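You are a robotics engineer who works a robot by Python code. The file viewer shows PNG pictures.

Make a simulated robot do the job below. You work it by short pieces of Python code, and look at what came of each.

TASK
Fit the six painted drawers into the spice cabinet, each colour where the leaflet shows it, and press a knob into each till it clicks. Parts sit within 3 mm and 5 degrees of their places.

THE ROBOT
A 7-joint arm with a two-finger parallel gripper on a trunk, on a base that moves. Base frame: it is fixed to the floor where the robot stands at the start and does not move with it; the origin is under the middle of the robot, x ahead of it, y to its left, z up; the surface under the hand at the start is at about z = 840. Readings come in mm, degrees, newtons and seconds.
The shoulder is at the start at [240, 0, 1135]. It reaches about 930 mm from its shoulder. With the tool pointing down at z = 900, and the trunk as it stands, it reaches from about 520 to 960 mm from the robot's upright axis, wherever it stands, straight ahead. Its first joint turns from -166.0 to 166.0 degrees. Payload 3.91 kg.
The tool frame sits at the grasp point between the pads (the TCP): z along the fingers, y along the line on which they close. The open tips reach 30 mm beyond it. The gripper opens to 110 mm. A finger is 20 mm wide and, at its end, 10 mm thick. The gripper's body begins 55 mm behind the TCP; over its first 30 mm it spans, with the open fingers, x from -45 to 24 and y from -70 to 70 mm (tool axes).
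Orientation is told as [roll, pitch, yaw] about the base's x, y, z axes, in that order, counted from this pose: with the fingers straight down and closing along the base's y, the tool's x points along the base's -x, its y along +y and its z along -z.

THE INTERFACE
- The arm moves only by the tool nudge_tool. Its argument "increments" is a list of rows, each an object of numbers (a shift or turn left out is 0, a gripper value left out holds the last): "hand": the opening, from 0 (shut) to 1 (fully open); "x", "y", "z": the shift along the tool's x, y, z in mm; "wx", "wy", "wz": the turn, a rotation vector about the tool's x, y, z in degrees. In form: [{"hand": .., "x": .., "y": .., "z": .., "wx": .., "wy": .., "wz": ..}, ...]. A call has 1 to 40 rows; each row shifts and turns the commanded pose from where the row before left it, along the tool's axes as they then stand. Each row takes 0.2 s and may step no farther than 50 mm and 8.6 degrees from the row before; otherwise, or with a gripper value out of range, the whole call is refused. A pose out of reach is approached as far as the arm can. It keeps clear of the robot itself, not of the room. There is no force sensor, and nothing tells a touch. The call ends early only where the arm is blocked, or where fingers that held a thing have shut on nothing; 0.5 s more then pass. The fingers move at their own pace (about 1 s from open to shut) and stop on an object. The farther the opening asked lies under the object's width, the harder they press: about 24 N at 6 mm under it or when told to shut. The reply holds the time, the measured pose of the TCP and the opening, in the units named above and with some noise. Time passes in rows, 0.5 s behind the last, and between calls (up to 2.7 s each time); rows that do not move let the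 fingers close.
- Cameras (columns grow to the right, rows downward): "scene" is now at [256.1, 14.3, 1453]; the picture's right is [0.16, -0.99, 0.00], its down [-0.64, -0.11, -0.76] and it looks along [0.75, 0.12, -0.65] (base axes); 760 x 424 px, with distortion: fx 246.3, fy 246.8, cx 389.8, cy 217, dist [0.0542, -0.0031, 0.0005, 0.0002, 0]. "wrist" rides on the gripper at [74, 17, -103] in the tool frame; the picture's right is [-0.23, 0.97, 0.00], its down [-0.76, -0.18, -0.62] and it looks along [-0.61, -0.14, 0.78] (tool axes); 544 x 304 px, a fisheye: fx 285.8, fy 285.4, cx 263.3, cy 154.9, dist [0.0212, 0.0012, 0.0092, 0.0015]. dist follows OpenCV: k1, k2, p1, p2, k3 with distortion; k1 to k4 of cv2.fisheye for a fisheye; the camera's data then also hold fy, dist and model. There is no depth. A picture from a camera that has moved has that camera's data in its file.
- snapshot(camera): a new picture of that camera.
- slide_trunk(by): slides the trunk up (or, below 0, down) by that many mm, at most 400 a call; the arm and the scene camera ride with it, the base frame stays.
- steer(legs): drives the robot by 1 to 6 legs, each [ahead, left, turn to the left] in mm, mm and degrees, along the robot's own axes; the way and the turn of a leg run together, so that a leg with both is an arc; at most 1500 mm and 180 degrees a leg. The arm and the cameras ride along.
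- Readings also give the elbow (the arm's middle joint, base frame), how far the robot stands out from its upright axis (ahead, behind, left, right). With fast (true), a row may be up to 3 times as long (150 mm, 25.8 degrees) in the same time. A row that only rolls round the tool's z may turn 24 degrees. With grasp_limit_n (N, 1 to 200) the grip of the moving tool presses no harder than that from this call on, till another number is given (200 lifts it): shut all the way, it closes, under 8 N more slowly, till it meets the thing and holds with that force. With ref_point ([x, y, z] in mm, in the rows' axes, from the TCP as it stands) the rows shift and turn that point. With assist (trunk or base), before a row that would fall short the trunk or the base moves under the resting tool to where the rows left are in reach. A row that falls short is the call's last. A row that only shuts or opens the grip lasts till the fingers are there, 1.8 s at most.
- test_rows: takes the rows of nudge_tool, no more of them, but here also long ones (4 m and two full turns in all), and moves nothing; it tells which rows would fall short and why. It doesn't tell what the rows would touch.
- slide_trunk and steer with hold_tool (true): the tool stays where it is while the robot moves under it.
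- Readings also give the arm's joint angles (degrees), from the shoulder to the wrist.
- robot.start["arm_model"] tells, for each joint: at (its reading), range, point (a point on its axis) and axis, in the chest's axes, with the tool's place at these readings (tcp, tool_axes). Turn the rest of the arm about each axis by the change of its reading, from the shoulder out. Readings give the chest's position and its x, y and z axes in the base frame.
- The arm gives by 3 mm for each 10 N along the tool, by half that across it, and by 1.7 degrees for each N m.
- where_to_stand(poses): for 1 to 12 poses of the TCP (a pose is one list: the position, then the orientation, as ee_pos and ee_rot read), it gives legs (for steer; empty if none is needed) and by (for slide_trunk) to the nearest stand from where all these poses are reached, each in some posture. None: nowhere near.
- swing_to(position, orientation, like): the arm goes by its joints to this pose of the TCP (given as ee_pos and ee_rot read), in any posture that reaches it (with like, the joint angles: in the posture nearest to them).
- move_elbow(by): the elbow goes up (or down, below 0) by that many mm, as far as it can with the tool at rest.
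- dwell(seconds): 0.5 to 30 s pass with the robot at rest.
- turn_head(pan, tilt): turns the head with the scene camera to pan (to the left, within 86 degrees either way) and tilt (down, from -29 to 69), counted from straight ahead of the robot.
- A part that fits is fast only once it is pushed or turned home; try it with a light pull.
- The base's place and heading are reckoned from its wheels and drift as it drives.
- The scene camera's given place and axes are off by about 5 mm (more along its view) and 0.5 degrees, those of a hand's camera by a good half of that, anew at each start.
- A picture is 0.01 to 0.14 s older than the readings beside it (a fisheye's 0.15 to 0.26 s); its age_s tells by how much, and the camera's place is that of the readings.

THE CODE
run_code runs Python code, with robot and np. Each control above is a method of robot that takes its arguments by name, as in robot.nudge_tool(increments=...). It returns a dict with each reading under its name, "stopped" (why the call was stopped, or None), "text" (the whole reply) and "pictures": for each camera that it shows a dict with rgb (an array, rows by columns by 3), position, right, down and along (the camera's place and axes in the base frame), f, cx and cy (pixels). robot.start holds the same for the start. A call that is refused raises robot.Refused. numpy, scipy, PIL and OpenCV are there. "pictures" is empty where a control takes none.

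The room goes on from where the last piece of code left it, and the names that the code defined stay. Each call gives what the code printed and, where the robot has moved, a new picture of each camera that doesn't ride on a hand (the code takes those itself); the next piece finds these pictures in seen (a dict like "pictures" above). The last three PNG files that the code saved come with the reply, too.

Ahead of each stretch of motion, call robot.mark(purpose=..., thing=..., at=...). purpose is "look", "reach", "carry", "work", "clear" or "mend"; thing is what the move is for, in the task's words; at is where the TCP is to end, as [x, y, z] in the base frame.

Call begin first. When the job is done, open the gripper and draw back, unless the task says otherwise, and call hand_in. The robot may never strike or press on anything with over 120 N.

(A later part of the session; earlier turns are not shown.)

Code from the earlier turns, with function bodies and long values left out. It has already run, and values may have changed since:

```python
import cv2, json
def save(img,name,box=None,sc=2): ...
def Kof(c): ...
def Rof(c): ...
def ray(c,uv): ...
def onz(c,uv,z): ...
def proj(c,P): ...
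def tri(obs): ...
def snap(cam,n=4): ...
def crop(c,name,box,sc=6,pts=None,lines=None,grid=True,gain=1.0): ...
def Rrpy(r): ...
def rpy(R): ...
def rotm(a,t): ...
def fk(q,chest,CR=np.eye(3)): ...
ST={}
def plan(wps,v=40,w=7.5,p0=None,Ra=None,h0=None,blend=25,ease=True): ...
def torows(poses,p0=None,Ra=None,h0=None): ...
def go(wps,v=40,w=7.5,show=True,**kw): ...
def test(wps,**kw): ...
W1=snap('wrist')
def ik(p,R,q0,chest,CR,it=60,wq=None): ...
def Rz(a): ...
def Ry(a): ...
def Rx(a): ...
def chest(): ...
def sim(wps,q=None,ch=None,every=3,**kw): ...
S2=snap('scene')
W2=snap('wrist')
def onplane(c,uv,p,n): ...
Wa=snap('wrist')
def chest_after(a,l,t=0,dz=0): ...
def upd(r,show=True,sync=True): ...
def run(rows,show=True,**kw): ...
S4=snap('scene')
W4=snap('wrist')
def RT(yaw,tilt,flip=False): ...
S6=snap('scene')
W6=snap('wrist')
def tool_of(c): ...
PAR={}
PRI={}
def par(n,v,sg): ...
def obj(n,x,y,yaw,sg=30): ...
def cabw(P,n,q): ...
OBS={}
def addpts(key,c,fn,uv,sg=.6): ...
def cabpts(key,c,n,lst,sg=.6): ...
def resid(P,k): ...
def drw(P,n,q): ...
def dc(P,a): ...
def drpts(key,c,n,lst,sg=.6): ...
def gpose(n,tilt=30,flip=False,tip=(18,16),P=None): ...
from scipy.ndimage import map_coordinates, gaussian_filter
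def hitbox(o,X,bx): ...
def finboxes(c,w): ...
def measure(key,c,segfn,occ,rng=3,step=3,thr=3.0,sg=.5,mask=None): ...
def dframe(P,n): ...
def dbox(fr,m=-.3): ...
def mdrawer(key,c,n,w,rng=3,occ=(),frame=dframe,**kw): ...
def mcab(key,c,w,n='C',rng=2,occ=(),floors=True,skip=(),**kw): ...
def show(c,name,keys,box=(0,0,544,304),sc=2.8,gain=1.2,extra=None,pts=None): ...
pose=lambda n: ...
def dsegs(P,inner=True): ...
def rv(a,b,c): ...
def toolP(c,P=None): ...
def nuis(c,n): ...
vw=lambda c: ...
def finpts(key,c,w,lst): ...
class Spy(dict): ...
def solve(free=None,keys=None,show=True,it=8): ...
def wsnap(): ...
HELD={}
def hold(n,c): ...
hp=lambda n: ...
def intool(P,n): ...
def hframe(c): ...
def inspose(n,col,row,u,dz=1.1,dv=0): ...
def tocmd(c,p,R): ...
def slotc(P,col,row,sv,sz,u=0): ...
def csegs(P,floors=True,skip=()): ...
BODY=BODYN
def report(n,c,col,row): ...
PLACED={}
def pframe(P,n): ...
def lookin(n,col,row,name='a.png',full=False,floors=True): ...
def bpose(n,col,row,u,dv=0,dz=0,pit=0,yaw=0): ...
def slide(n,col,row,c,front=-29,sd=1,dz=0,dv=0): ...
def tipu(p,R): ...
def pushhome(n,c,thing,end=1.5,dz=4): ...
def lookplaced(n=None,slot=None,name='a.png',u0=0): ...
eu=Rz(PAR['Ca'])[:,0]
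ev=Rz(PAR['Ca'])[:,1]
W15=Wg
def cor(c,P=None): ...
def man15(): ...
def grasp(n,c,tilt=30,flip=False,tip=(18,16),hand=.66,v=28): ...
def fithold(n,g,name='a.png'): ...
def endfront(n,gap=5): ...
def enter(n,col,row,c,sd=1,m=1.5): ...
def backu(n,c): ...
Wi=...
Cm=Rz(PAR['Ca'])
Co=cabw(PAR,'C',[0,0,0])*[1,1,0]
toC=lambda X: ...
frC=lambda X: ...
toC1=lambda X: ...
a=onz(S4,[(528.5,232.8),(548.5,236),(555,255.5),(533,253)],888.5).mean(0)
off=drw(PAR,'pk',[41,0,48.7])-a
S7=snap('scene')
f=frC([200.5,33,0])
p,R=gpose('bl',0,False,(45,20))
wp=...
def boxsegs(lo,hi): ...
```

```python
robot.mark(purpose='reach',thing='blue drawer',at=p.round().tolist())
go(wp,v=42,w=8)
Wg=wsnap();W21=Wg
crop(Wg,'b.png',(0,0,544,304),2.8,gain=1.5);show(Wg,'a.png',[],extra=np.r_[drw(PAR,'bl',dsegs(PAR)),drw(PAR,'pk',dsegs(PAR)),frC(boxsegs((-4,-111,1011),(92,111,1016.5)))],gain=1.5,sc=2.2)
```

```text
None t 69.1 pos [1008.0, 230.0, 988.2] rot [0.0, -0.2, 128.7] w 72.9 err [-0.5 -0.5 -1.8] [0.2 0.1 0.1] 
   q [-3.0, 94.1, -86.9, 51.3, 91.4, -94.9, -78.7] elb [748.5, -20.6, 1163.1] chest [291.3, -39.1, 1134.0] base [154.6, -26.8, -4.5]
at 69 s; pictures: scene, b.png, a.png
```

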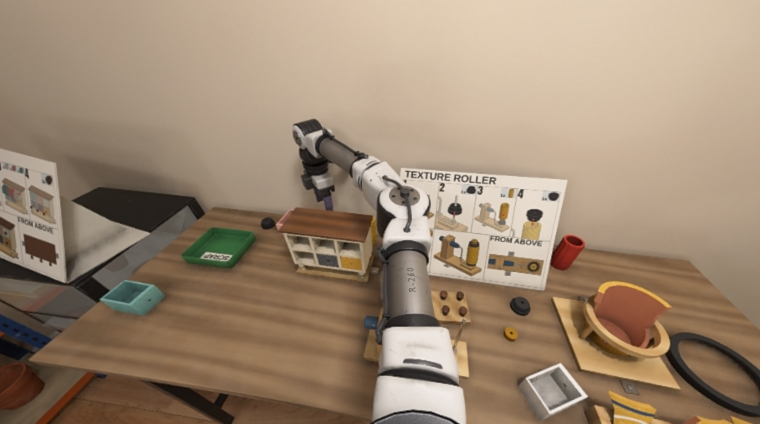

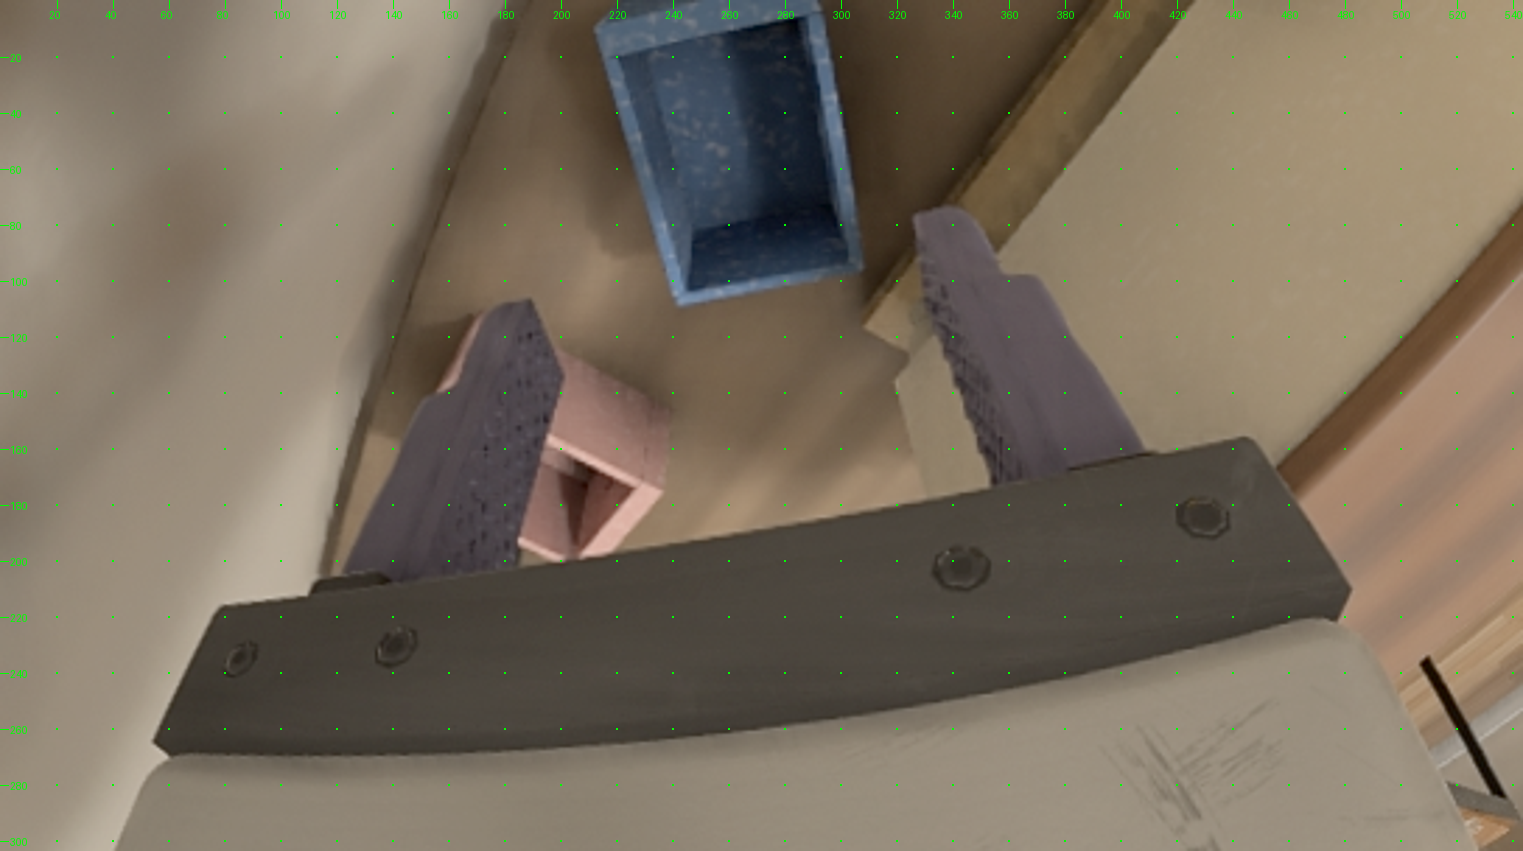

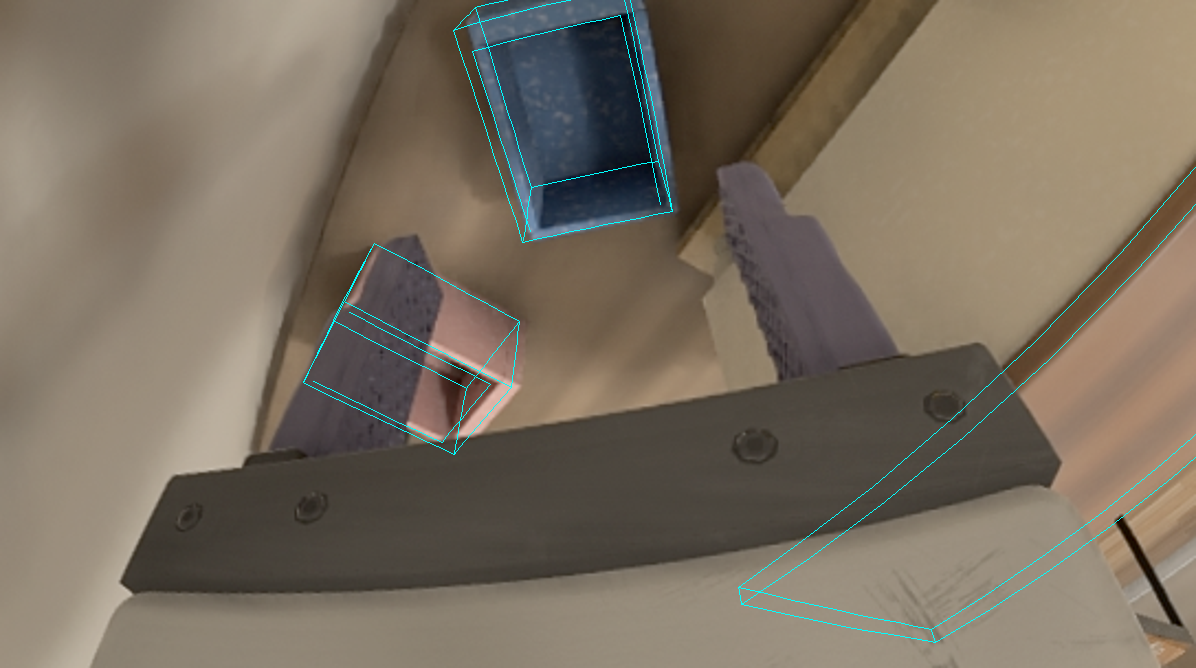

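```python
k='g'+Wg['_n']
drpts(k,Wg,'bl',[((0,-1,1),(211.7,10.5)),((1,-1,1),(241.3,108.7)),((1,1,1),(307.5,95.5))]);solve(pose('bl'),[k],show=False)
for rng in(2,1.5):mdrawer(k,Wg,'bl',Wg['w'],rng);solve(pose('bl'),[k],show=rng<2)
p,R=gpose('bl',0,False,(42,20));print(toC(p))
print('body u',toC(np.array([(x,y,-70) for x in(-24,24) for y in(-66,66)])@R.T+p)[:,0],'cam',toC(R@[82,19,-112]+p))
print('table edge',toC(onz(cor(Wg),[(184,10),(152,98)],840)),'skirting',toC(onz(cor(Wg),[(176,10),(160,52)],80)))
Wh=grasp('bl',Wg,0,False,(42,20),v=26);fithold('bl',Wh)
```

```text
blx=1033.33(0.16) bly=191.78(0.14) bla=127.35(0.21)
{'gW21': 0.54}
[169.6  60.6 889.6]
body u [202.9 104.4 234.8 136.3] cam [ 210.   -13.3 1001.6]
table edge [[244.   70.2 840. ]
 [240.8 168.4 840. ]] skirting [[390.3 290.9  80. ]
 [386.  466.8  80. ]]
None t 71.5 pos [1008.3, 221.5, 890.2] rot [0.2, 0.1, 127.2] w 56.1 err [-0.2 -3.5 -1.1] [-0.1  0.2 -0.2] 
   q [-1.4, 87.1, -91.7, 53.4, 88.7, -87.2, -76.9] elb [751.0, -30.4, 1115.6] chest [290.7, -39.2, 1135.9] base [154.6, -26.8, -4.5]
hblx=39.26(0.12) hbly=0.01(0.11) hblz=51.49(0.21) hbla=-0.02(0.13) hblb=0.05(0.13) hblc=-0.06(0.10)
{'dW22': 0.37}
bottom z 838.67
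at 72 s; pictures: scene, a.png
```

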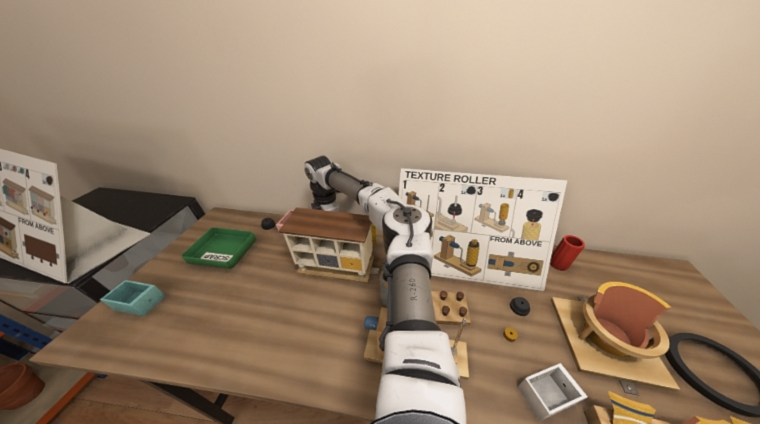

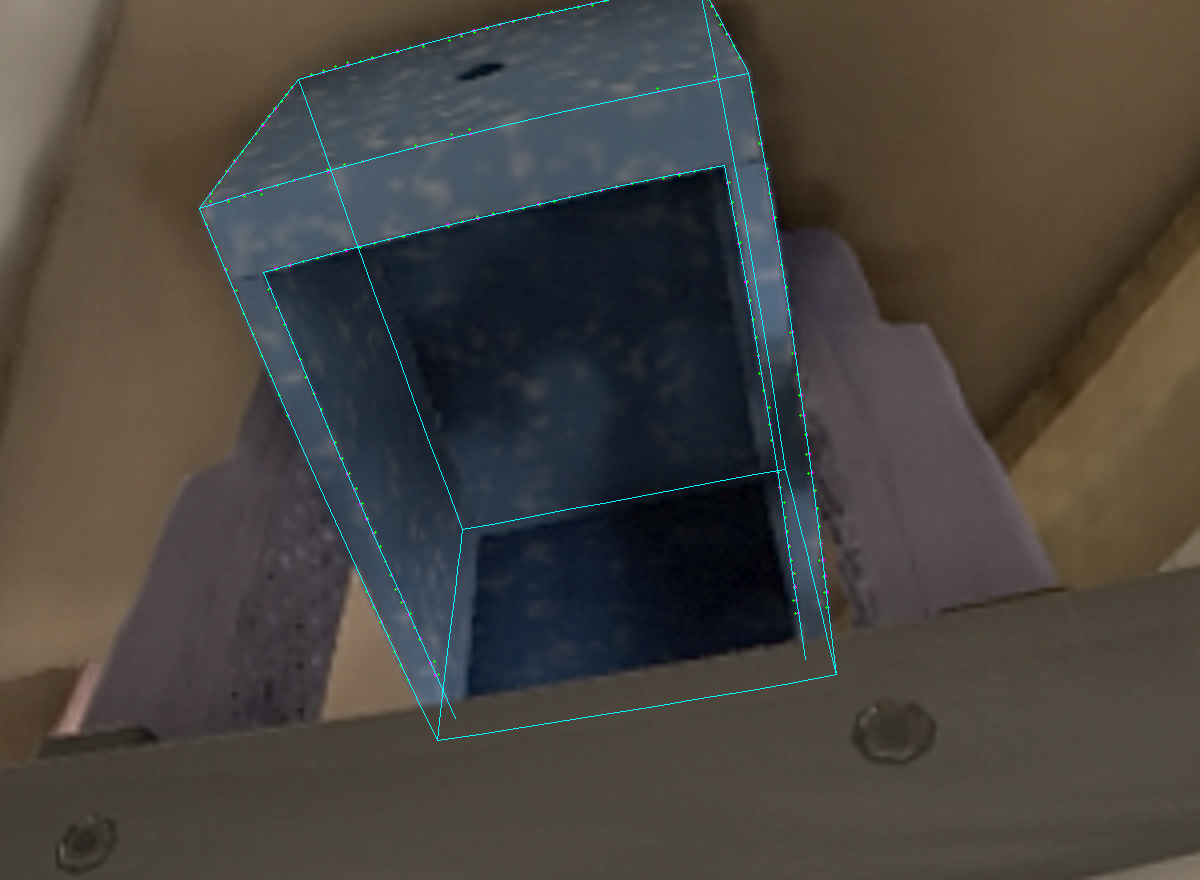

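```python
ca=PAR['Ca'];z0=ST['p'][2];Rb=ST['R'];ya=PAR['bla']-ca
Rw=lambda a:Rz(a-ya)@Rb
robot.mark(purpose='carry',thing='blue drawer',at=frC([-62,195,890]).round().tolist())
wp=[(frC([169,63,935]),Rb,None,24),(frC([166,85,978]),Rw(127),None,30),(frC([152,165,982]),Rw(100)),(frC([85,208,980]),Rw(62)),(frC([-30,205,962]),Rw(14)),(frC([-60,196,915]),Rw(0),None,32),(frC([-62,195,z0-.6]),Rw(0),None,12)]
print(test(wp,v=42,w=8)['text']);go(wp,v=42,w=8)
Wg=wsnap();fithold('bl',Wg)
```

```text
23 rows
every row is in reach
None t 76.5 pos [786.6, 374.5, 890.4] rot [0.0, 0.1, -4.2] w 56.1 err [-0.5 -2.3 -0.3] [ 0.  -0.1  0.2] 
   q [-9.1, 88.4, -93.9, 84.6, 89.0, -85.9, 93.4] elb [747.5, 16.3, 1123.9] chest [289.8, -39.5, 1133.2] base [154.5, -26.9, -4.5]
hblx=39.25(0.12) hbly=-0.05(0.11) hblz=51.51(0.22) hbla=0.01(0.13) hblb=-0.03(0.13) hblc=-0.01(0.10)
{'dW23': 0.32}
bottom z 838.86
at 77 s; pictures: scene, a.png
```

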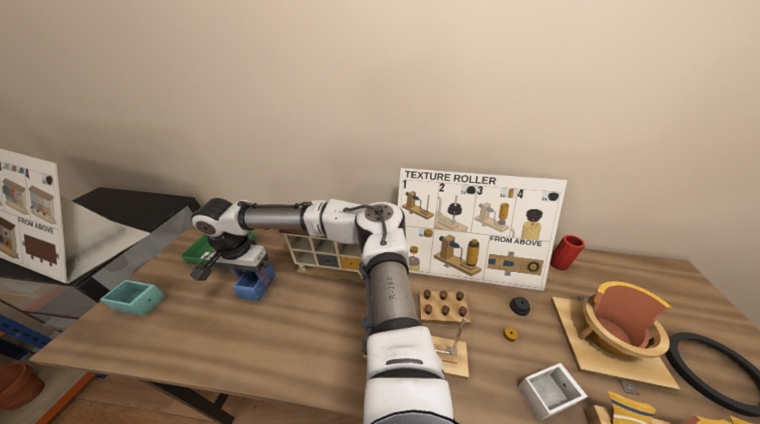

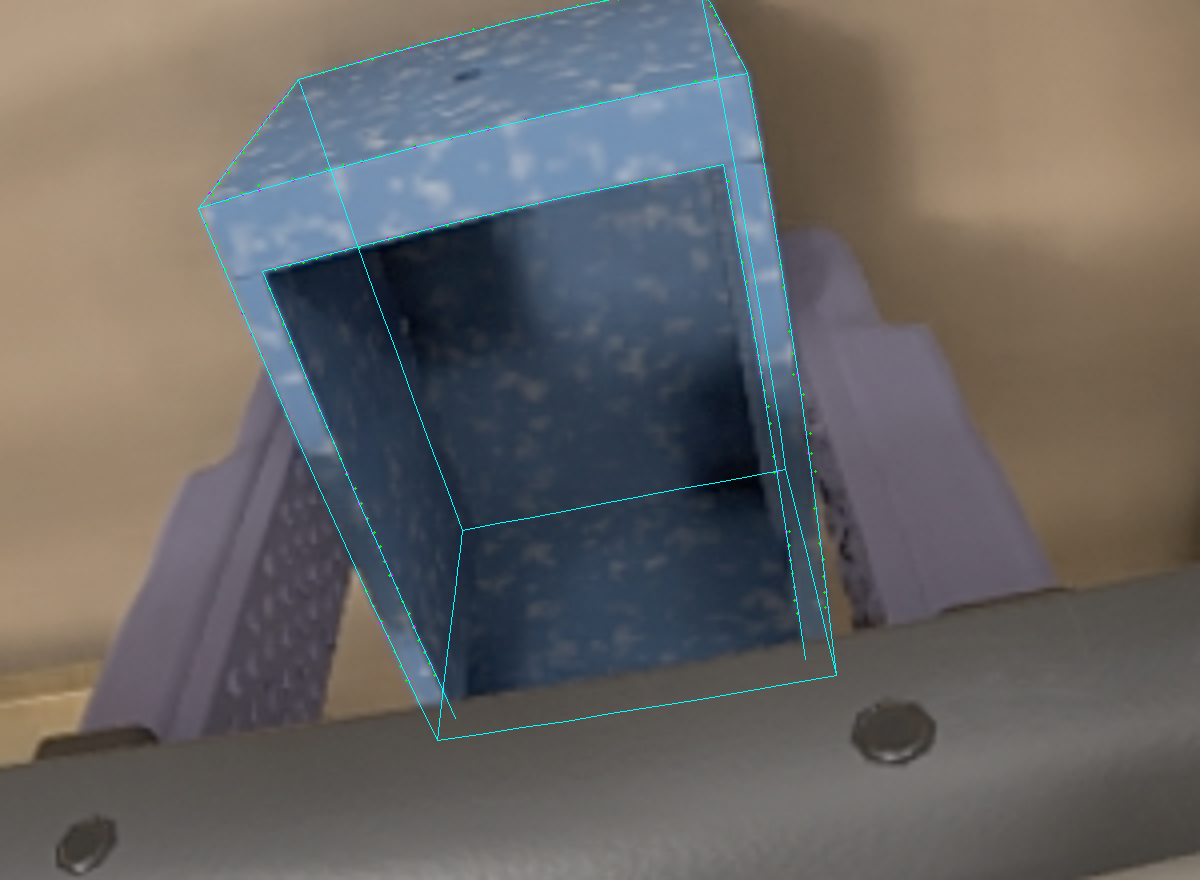

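```python
fp,fR=hframe(Wg)(PAR,'bl');obj('b2',fp[0],fp[1],np.degrees(np.arctan2(fR[1,0],fR[0,0])))
robot.mark(purpose='reach',thing='blue drawer, by its front end',at=gpose('b2',tip=(15,16))[0].round().tolist())
p,R=tocmd(Wg,*gpose('b2',30,False,(15,16)))
run([{'hand':.64}]+torows(plan([(p,R,.64)],v=15,w=7,h0=.64),h0=.64)+[{'hand':0.0}])
Wh=wsnap();hold('b2',Wh);fithold('b2',Wh,'b.png')
assert 55<ST['w']<58
robot.mark(purpose='carry',thing='blue drawer',at=inspose('b2',1,0,endfront('b2'))[0].round().tolist())
p,R=bpose('b2',1,0,-9,1.5,1.5,4,3);p0=ST['p']
wp=[(p0+[-3,-10,24],None,None,20),(p-eu*10+ev*45,R),(p,R,None,22)]
go(wp,v=36)
Wi=lookin('b2',1,0)
```

```text
None t 79.9 pos [747.3, 377.7, 880.8] rot [0.2, -30.1, -4.3] w 56.1 err [-0.5 -1.9 -1.3] [ 0.1 -0.1  0.1] 
   q [-14.8, 96.3, -105.6, 102.3, 66.2, -87.5, 120.1] elb [741.3, 49.5, 1161.0] chest [290.3, -38.5, 1128.7] base [154.6, -26.8, -4.5]
hb2x=20.20(0.14) hb2y=-0.17(0.09) hb2z=35.33(0.19) hb2a=0.05(0.12) hb2b=-0.02(0.18) hb2c=-0.05(0.14)
{'dW24': 0.31}
bottom z 840.13
None t 81.7 pos [745.2, 248.0, 927.2] rot [-0.5, -33.8, -1.2] w 56.1 err [-1.6 -0.1 -2.3] [-0.4  0.3 -0.2] 
   q [5.2, 103.8, -103.5, 126.9, 63.5, -88.2, 121.8] elb [742.8, -72.0, 1210.9] chest [291.0, -38.1, 1134.3] base [154.6, -26.8, -4.5]
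ctx=-2.75(0.36) crx=0.15(0.10) cty=1.72(0.22) cry=-0.14(0.12) ctz=-1.58(0.57) crz=0.32(0.09) py=66.30(0.15) pz=58.51(0.14) z0=891.77(0.46) Cx=833.89(0.52) Cy=177.82(0.24) Ca=-4.36(0.11) C1x=830.00(0.67) C1y=164.67(0.65) C1a=-5.20(0.31) pk1x=985.69(0.92) pk1y=364.41(0.80) pk1a=-9.94(0.31) pkx=988.33(0.93) pky=376.06(0.56) pka=-9.95(0.30) hb2x=20.48(0.28) hb2y=-0.11(0.10) hb2z=34.91(0.46) hb2a=0.01(0.11) hb2b=-0.06(0.16) hb2c=-0.06(0.13)
{'dW19': 0.31, 'cW20': 0.46, 'gW21': 0.38, 'dW22': 0.36, 'dW23': 0.31, 'dW24': 0.32, 'cW25': 0.24, 'dW25': 0.39}
nuis [-0.71, -0.88, 0.35, -0.02, -0.01, -0.1] npts 30
front [-91.11, -4.05, -4.21] back [-8.57, -0.03, 1.22] rot [-0.33, -3.77, 2.77] play 1.88 2.41
at 82 s; pictures: scene, b.png, a.png
```

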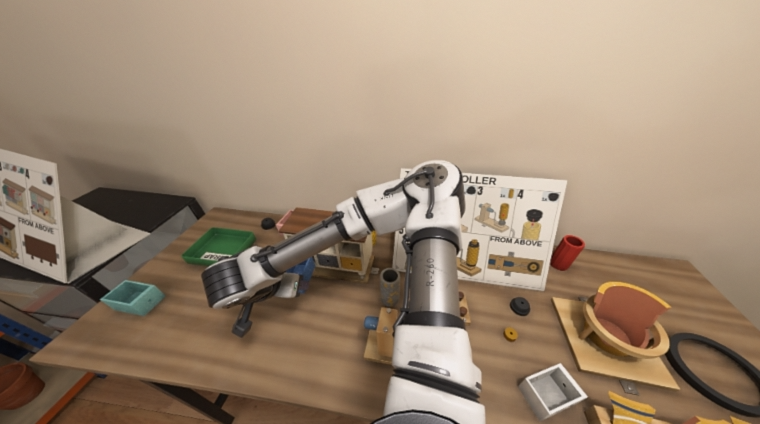

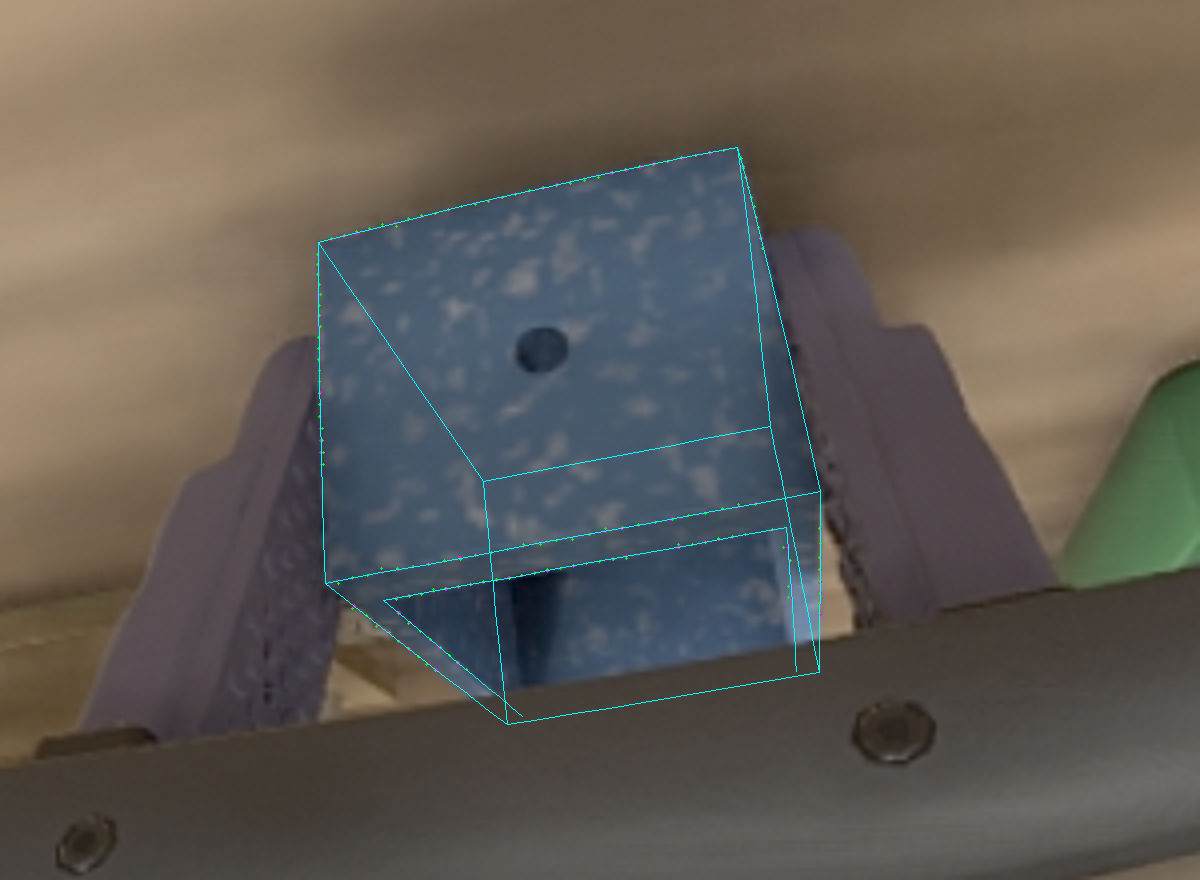

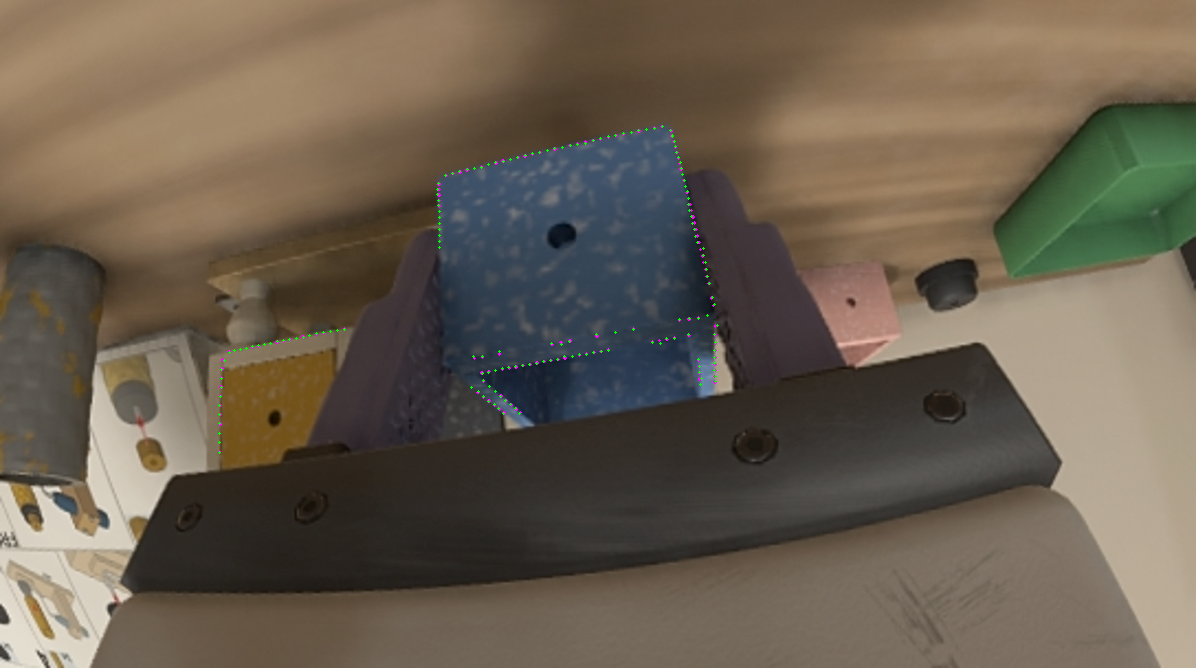

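```python
show(Wi,'a.png',['cW25'],(60,90,220,220),8,extra=cabw(PAR,'C',csegs(PAR)),gain=1.3)
show(Wi,'b.png',[],(340,100,440,180),8,extra=drw(PAR,'pk',dsegs(PAR)),gain=1.3)
```

```text
at 82 s; pictures: a.png, b.png
```

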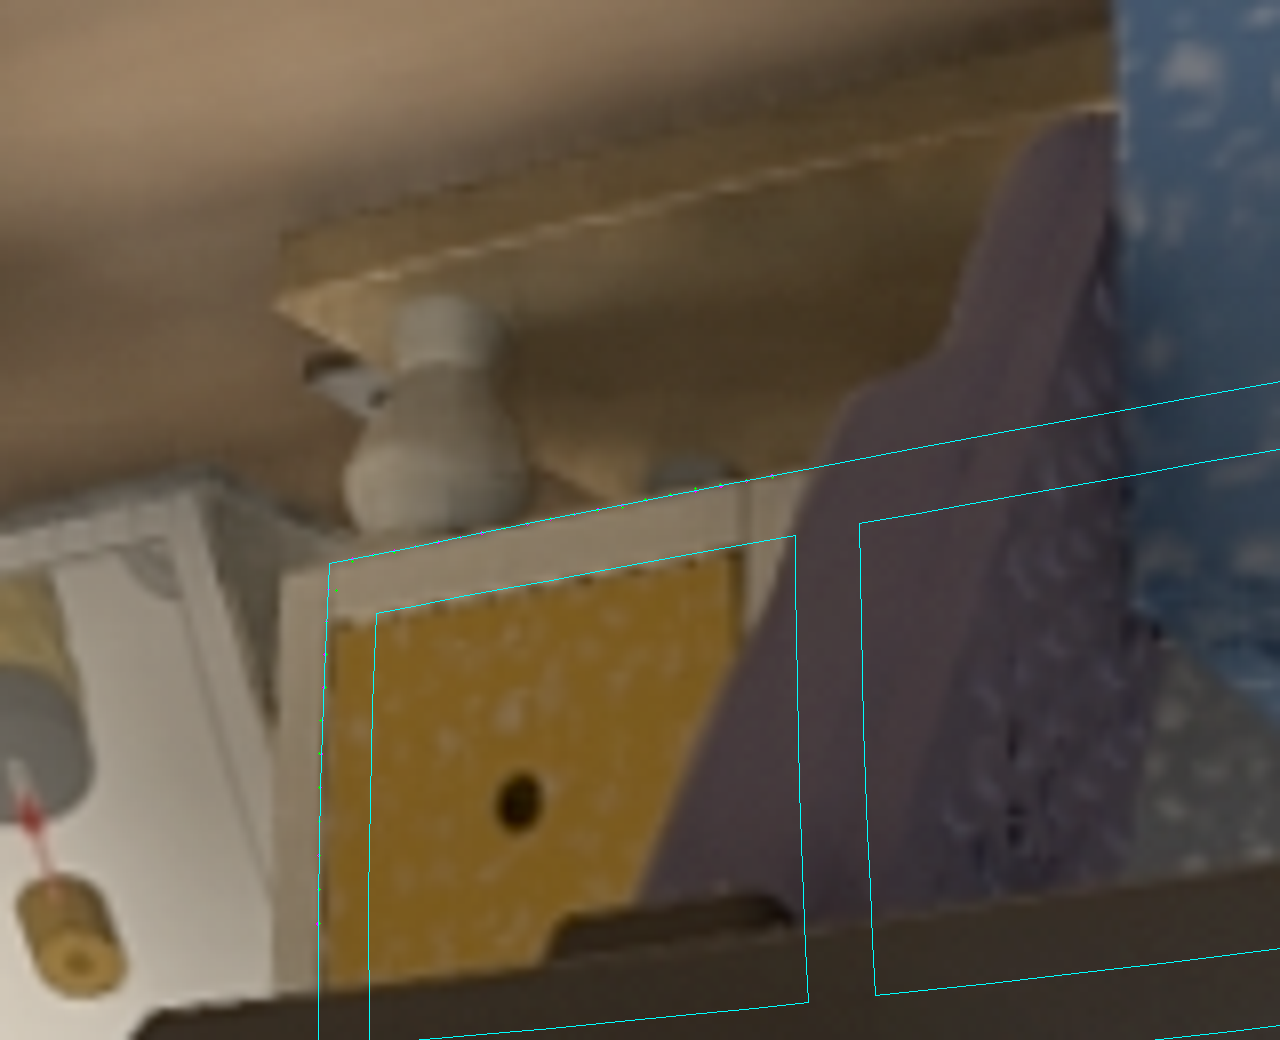

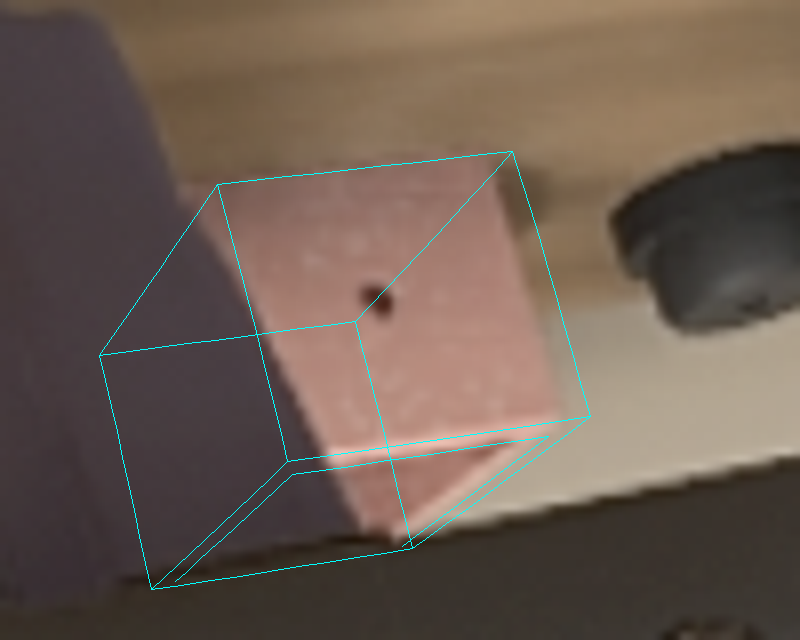

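```python
def nuis(c,n):
    c['_n']=n
    for k in('_x','_y','_z'):par(n+k,0,1.0)
    for k in('_a','_b','_c'):par(n+k,0,.12)
    return vw(c)
for k in PRI:
    if k[-2:] in('_x','_y','_z'):PRI[k]=(0,1.0)
    if k[-2:] in('_a','_b','_c'):PRI[k]=(0,.12)
def coarse(c,S,occ,lim=7):
    """shift (world, across the view) of the segments S that best matches the picture's edges"""
    cc=cor(c);t=np.linspace(.05,.95,16);X=(S[:,None,0]+(S[:,1]-S[:,0])[:,None]*t[None,:,None]).reshape(-1,3);D=np.repeat(S[:,1]-S[:,0],len(t),0)
    uv=proj(cc,X);tg=proj(cc,X+D*.01)-uv;tg/=np.linalg.norm(tg,axis=1,keepdims=True);nn=np.c_[-tg[:,1],tg[:,0]]
    ui=np.clip(uv.round().astype(int),0,[543,303]);ok=(uv[:,0]>8)&(uv[:,0]<535)&(uv[:,1]>8)&(uv[:,1]<295)&(cv2.dilate(BODY,np.ones((9,9)))[ui[:,1],ui[:,0]]==0)
    for bx in occ: ok&=~hitbox(cc['position'],X,bx)
    X,nn=X[ok],nn[ok];G=gaussian_filter(c['rgb'].astype(float),(.8,.8,0));best=(-1,)
    for a in np.arange(-lim,lim+.1,.5):
        for b in np.arange(-lim,lim+.1,.5):
            d=cc['right']*a+cc['down']*b;q=proj(cc,X+d);f=lambda q:np.stack([map_coordinates(G[...,k],[q[:,1],q[:,0]],order=1,mode='nearest') for k in range(3)],1)
            sc=np.sqrt(np.linalg.norm(f(q+nn*.7)-f(q-nn*.7),axis=1)).mean()*(1-.002*(a*a+b*b))
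            if sc>best[0]:best=(sc,d)
    return best[1]
MARKS=['pk']
def locate(c,occ,marks=True):
    k=c['_n']
    for x in vw(c):PAR[x]=0
    d=coarse(c,cabw(PAR,'C',csegs(PAR)),finboxes(c,c['w'])+occ)
    for x,v in zip(vw(c),-d):PAR[x]=v
    keys=['c'+k]
    for rng in(2,1.5):
        mcab('c'+k,c,c['w'],rng=rng,occ=occ);keys=['c'+k]
        for m in MARKS if marks else[]:
            try:
                if mdrawer(m+k,c,m,c['w'],rng+.5,occ+[(Co,Cm,(-6,-113,840),(94,113,1018))])>10: keys.append(m+k)
                else: OBS.pop(m+k)
            except IndexError: OBS.pop(m+k,None)
        solve(vw(c),keys,show=False)
    return keys
def lookin(n,col,row,name='a.png',c=None):
    c=wsnap() if c is None else c;k=c['_n']
    for rng in(3,1.5): mdrawer('d'+k,c,n,c['w']+2.5,rng,frame=hframe(c));solve(hp(n),['d'+k],show=False)
    keys=locate(c,[dbox(hframe(c)(PAR,n),2)])
    solve(show=('Cx','Cy','Ca','py','pz','z0','h'+n),it=4);print('nuis',np.round([PAR[x] for x in vw(c)],2).tolist(),'npts',len(OBS['c'+k][2]));report(n,c,col,row)
    show(c,name,keys+['d'+k],sc=2.4);return c
def lookplaced(n=None,slot=None,name='a.png',c=None):
    c=wsnap() if c is None else c
    if n: PLACED[n]=slot;par('p'+n+'u',0,3);par('p'+n+'v',0,.7)
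    keys=locate(c,[])
    print('nuis',np.round([PAR[x] for x in vw(c)],2).tolist(),'tip u',round(tipu(*toolP(c)),2))
    show(c,name,keys,sc=2.4);return c
for k in('cW17','cW18','cW19'):
    c=OBS[k][0];locate(c,[dbox(hframe(c)(PAR,'ch'),2)])
locate(OBS['cW20'][0],[])
Wi=lookin('b2',1,0,c=Wi)
for k,n,sl in[('cW12','ye',(-1,0)),('cW13','ye',(-1,0)),('cW18','ch',(0,0)),('cW19','ch',(0,0))]:report(n,OBS[k][0],*sl)
for i in range(10,26):print(i,np.round([PAR['W%d'%i+x] for x in('_x','_y','_z','_a','_b','_c')],2).tolist())
show(Wi,'b.png',['cW25'],(60,90,220,220),6,extra=cabw(PAR,'C',csegs(PAR)),gain=1.3)
```

```text
py=66.17(0.19) pz=58.18(0.17) z0=891.81(0.50) Cx=833.38(0.59) Cy=177.46(0.33) Ca=-4.36(0.12) hb2x=20.52(0.28) hb2y=-0.11(0.10) hb2z=34.91(0.46) hb2a=0.01(0.11) hb2b=-0.05(0.16) hb2c=-0.04(0.13)
{'dW24': 0.32, 'cW25': 0.27, 'dW25': 0.39, 'pkW17': 0.78, 'pkW18': 0.85, 'pkW19': 0.53, 'pkW20': 0.42, 'pkW25': 0.8}
nuis [0.92, 2.74, -0.42, 0.14, -0.07, 0.15] npts 55
front [-89.29, 0.34, -5.05] back [-6.88, 4.72, 0.43] rot [-0.16, -3.8, 3.03] play 2.03 2.44
front [-74.91, -3.62, -3.71] back [7.49, 0.3, 2.22] rot [0.03, -4.12, 2.72] play 2.03 2.44
front [-28.98, 0.31, 1.12] back [53.72, -0.05, 0.78] rot [0.14, 0.23, -0.25] play 2.03 2.44
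front [-75.62, -4.85, -4.03] back [6.71, 0.29, 1.83] rot [0.29, -4.05, 3.58] play 2.03 2.44
front [-35.86, 0.23, 1.22] back [46.84, -0.38, 0.96] rot [0.06, 0.18, -0.42] play 2.03 2.44
10 [0.97, 0.49, 0.09, 0.01, 0.11, 0.04]
11 [-0.01, -0.61, -0.84, -0.05, 0.02, -0.01]
12 [-1.01, 0.01, -0.19, -0.11, -0.05, 0.1]
13 [1.22, -0.07, 0.44, 0.04, -0.01, -0.07]
14 [1.5, 0.9, 0.0, -0.01, -0.03, -0.09]
15 [-1.82, -2.92, -0.51, -0.14, 0.01, -0.14]
16 [0.0, 0.0, 0.0, -0.0, 0.0, 0.0]
17 [0.14, 1.07, -0.45, -0.03, 0.05, 0.02]
18 [-1.43, -0.64, 0.24, 0.01, -0.08, 0.05]
19 [-2.19, 0.77, -0.63, 0.05, -0.04, -0.11]
20 [0.63, -0.42, 1.08, 0.06, -0.19, 0.01]
21 [0.0, 0.0, 1.22, -0.01, -0.02, 0.0]
22 [0.0, 0.0, 0.0, 0.0, -0.0, -0.0]
23 [0.0, 0.0, 0.0, -0.0, 0.0, 0.0]
24 [0.0, 0.0, 0.0, 0.0, -0.0, 0.0]
25 [0.92, 2.74, -0.42, 0.14, -0.07, 0.15]
at 82 s; pictures: a.png, b.png
```

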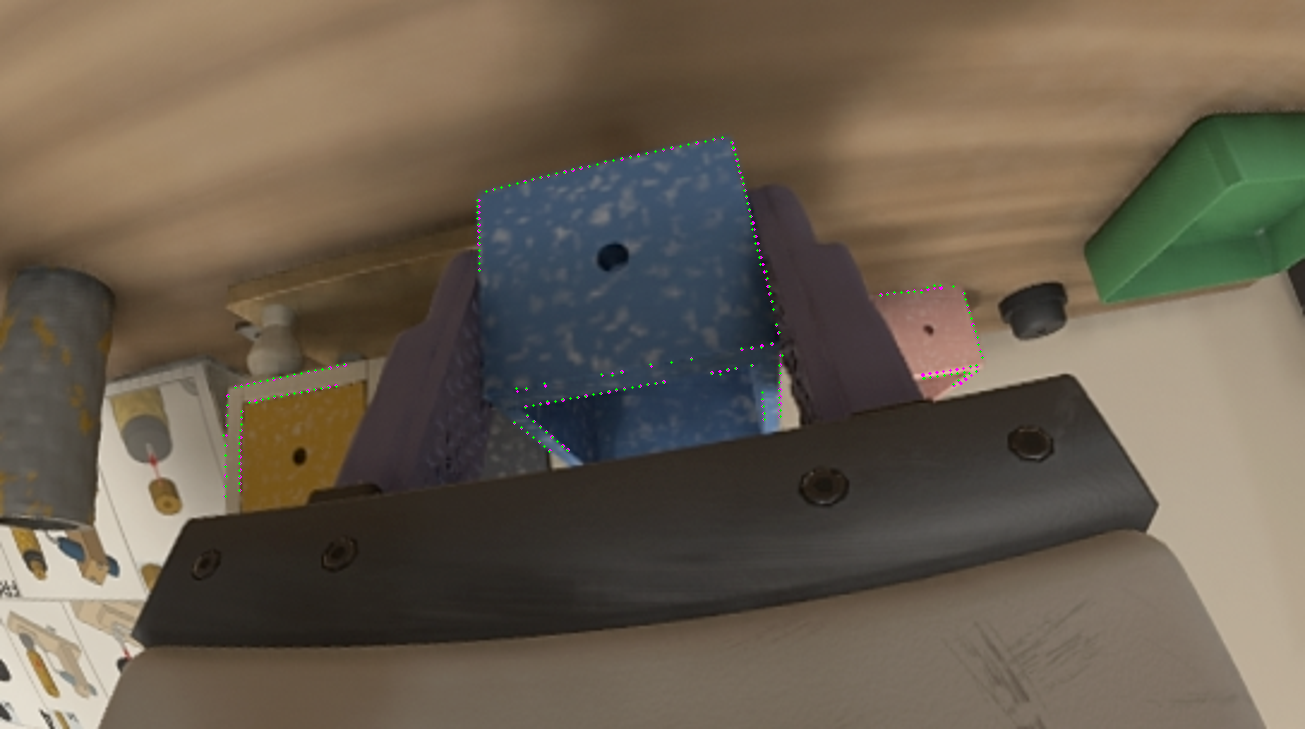

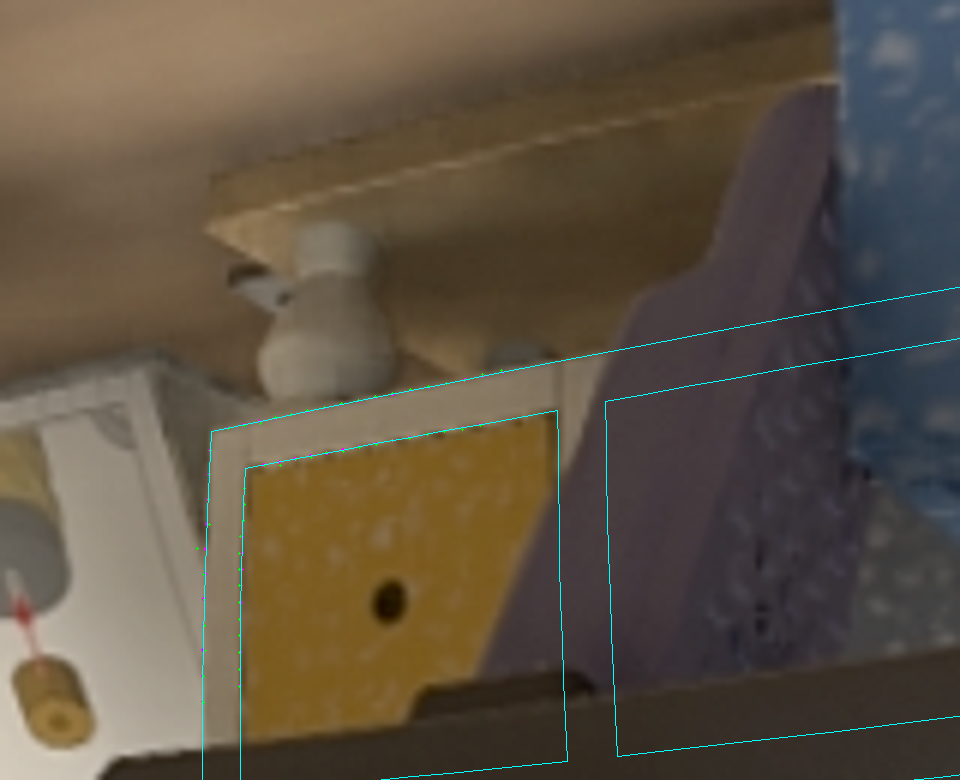

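```python
enter('b2',1,0,Wi)
Wi=lookin('b2',1,0);print(backu('b2',Wi))
if backu('b2',Wi)>4.5:
    slide('b2',1,0,Wi,front=endfront('b2',6));Wi=lookin('b2',1,0,'b.png')
```

```text
None t 84.2 pos [754.1, 244.2, 927.7] rot [0.4, -33.2, -1.3] w 56.2 err [-8.2  2.4 -1.8] [0.1 0.6 0.7] 
   q [7.0, 103.8, -103.4, 126.5, 63.3, -86.3, 120.0] elb [741.6, -84.1, 1212.4] chest [291.1, -39.4, 1136.0] base [154.5, -26.8, -4.5]
py=66.19(0.19) pz=58.18(0.16) z0=891.82(0.50) Cx=833.51(0.58) Cy=177.45(0.32) Ca=-4.38(0.11) hb2x=20.50(0.28) hb2y=-0.07(0.10) hb2z=34.87(0.46) hb2a=-0.02(0.10) hb2b=-0.18(0.15) hb2c=-0.01(0.12)
{'pkW17': 0.78, 'pkW18': 0.84, 'pkW19': 0.52, 'pkW20': 0.41, 'pkW25': 0.8, 'dW26': 0.6, 'cW26': 0.27, 'pkW26': 0.72}
nuis [-0.95, -0.21, 0.26, 0.1, -0.13, -0.0] npts 63
front [-82.24, -4.88, -3.96] back [0.22, -0.16, 1.03] rot [0.51, -3.44, 3.29] play 2.05 2.45
-1.216093175602142
at 84 s; pictures: scene, a.png
```

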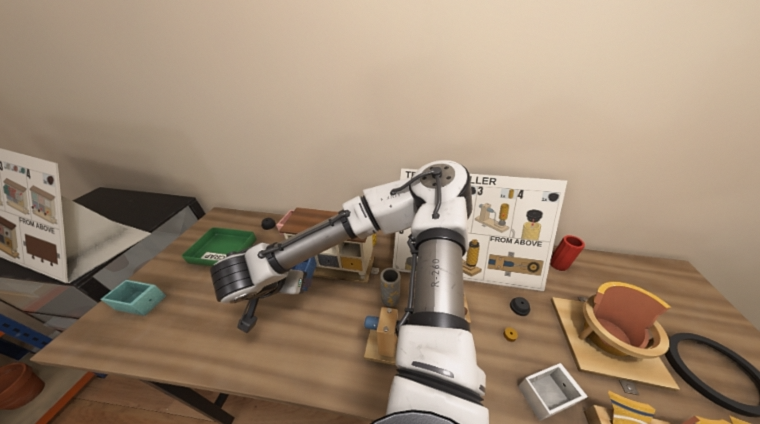

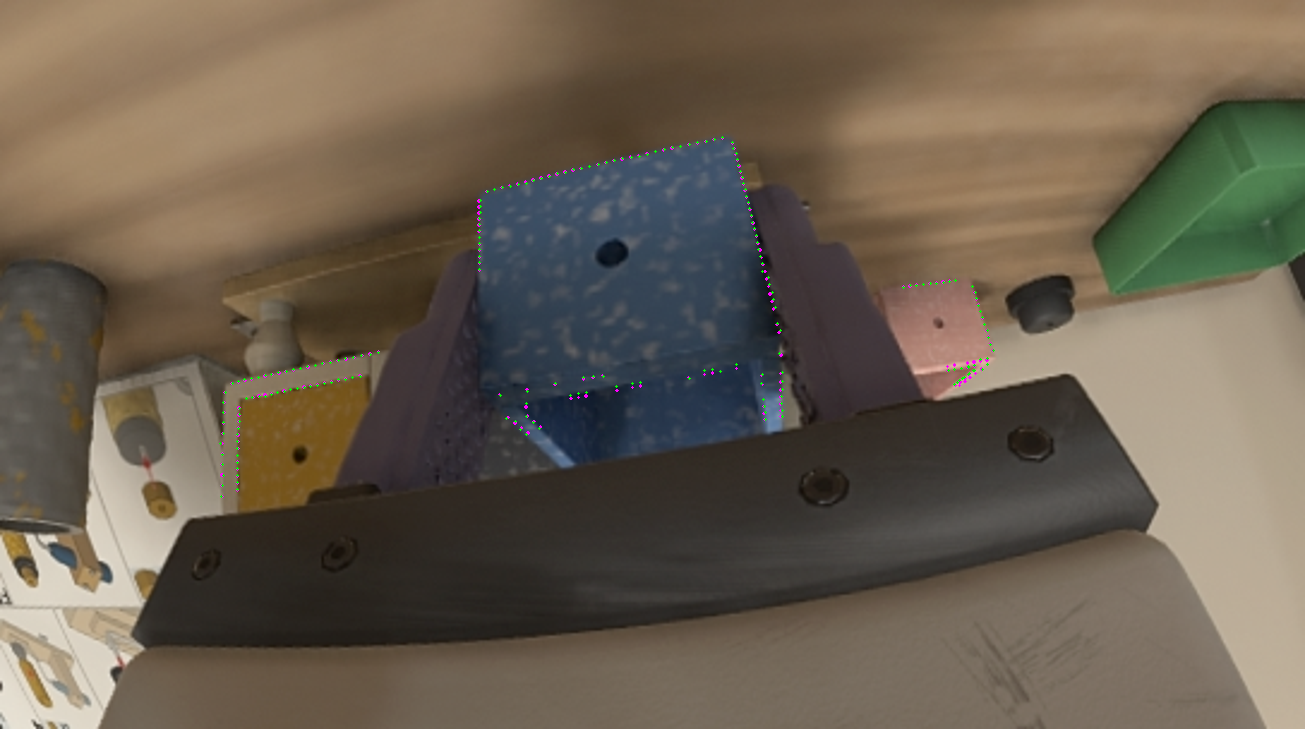

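```python
def rehold(n,m):
    HELD[m]=HELD[n]
    for k,sg in zip('xyzabc',(3,.3,3,.2,4,.2)):par('h'+m+k,PAR['h'+n+k],sg)
W26=Wi;W25=OBS['cW25'][0];rehold('b2','b3')
for rng in(5,3,1.5): mdrawer('dW26',Wi,'b3',Wi['w']+2.5,rng,frame=hframe(Wi),thr=2);solve(hp('b3'),['dW26'],show=rng<2)
report('b3',Wi,1,0)
p,R=hframe(Wi)(PAR,'b3');print(toC(np.array([dc(PAR,(1,a,b)) for a in(-1,1) for b in(0,1)])@R.T+p)-[0,PAR['py'],PAR['z0']],(PAR['py']-PAR['t'])/2,PAR['pz']-PAR['th'])
show(Wi,'a.png',['dW26'],(170,45,360,205),6,extra=dsegs(PAR)@R.T+p,gain=1.7)
crop(W25,'b.png',(170,45,360,205),6,gain=1.7);crop(W26,'c.png',(170,45,360,205),6,gain=1.7)
```

```text
hb3x=20.17(0.14) hb3y=-0.02(0.09) hb3z=35.61(0.20) hb3a=-0.04(0.14) hb3b=-3.39(0.24) hb3c=0.02(0.17)
{'dW26': 0.31}
front [-81.57, -4.78, -4.39] back [0.49, -0.08, 5.21] rot [0.58, -6.65, 3.3] play 2.05 2.45
[[  1.5 -28.4   5. ]
 [ -4.  -29.   52.9]
 [ -1.7  27.8   5.4]
 [ -7.3  27.1  53.3]] 29.14024895927052 50.69543046438396
at 84 s; pictures: a.png, b.png, c.png
```

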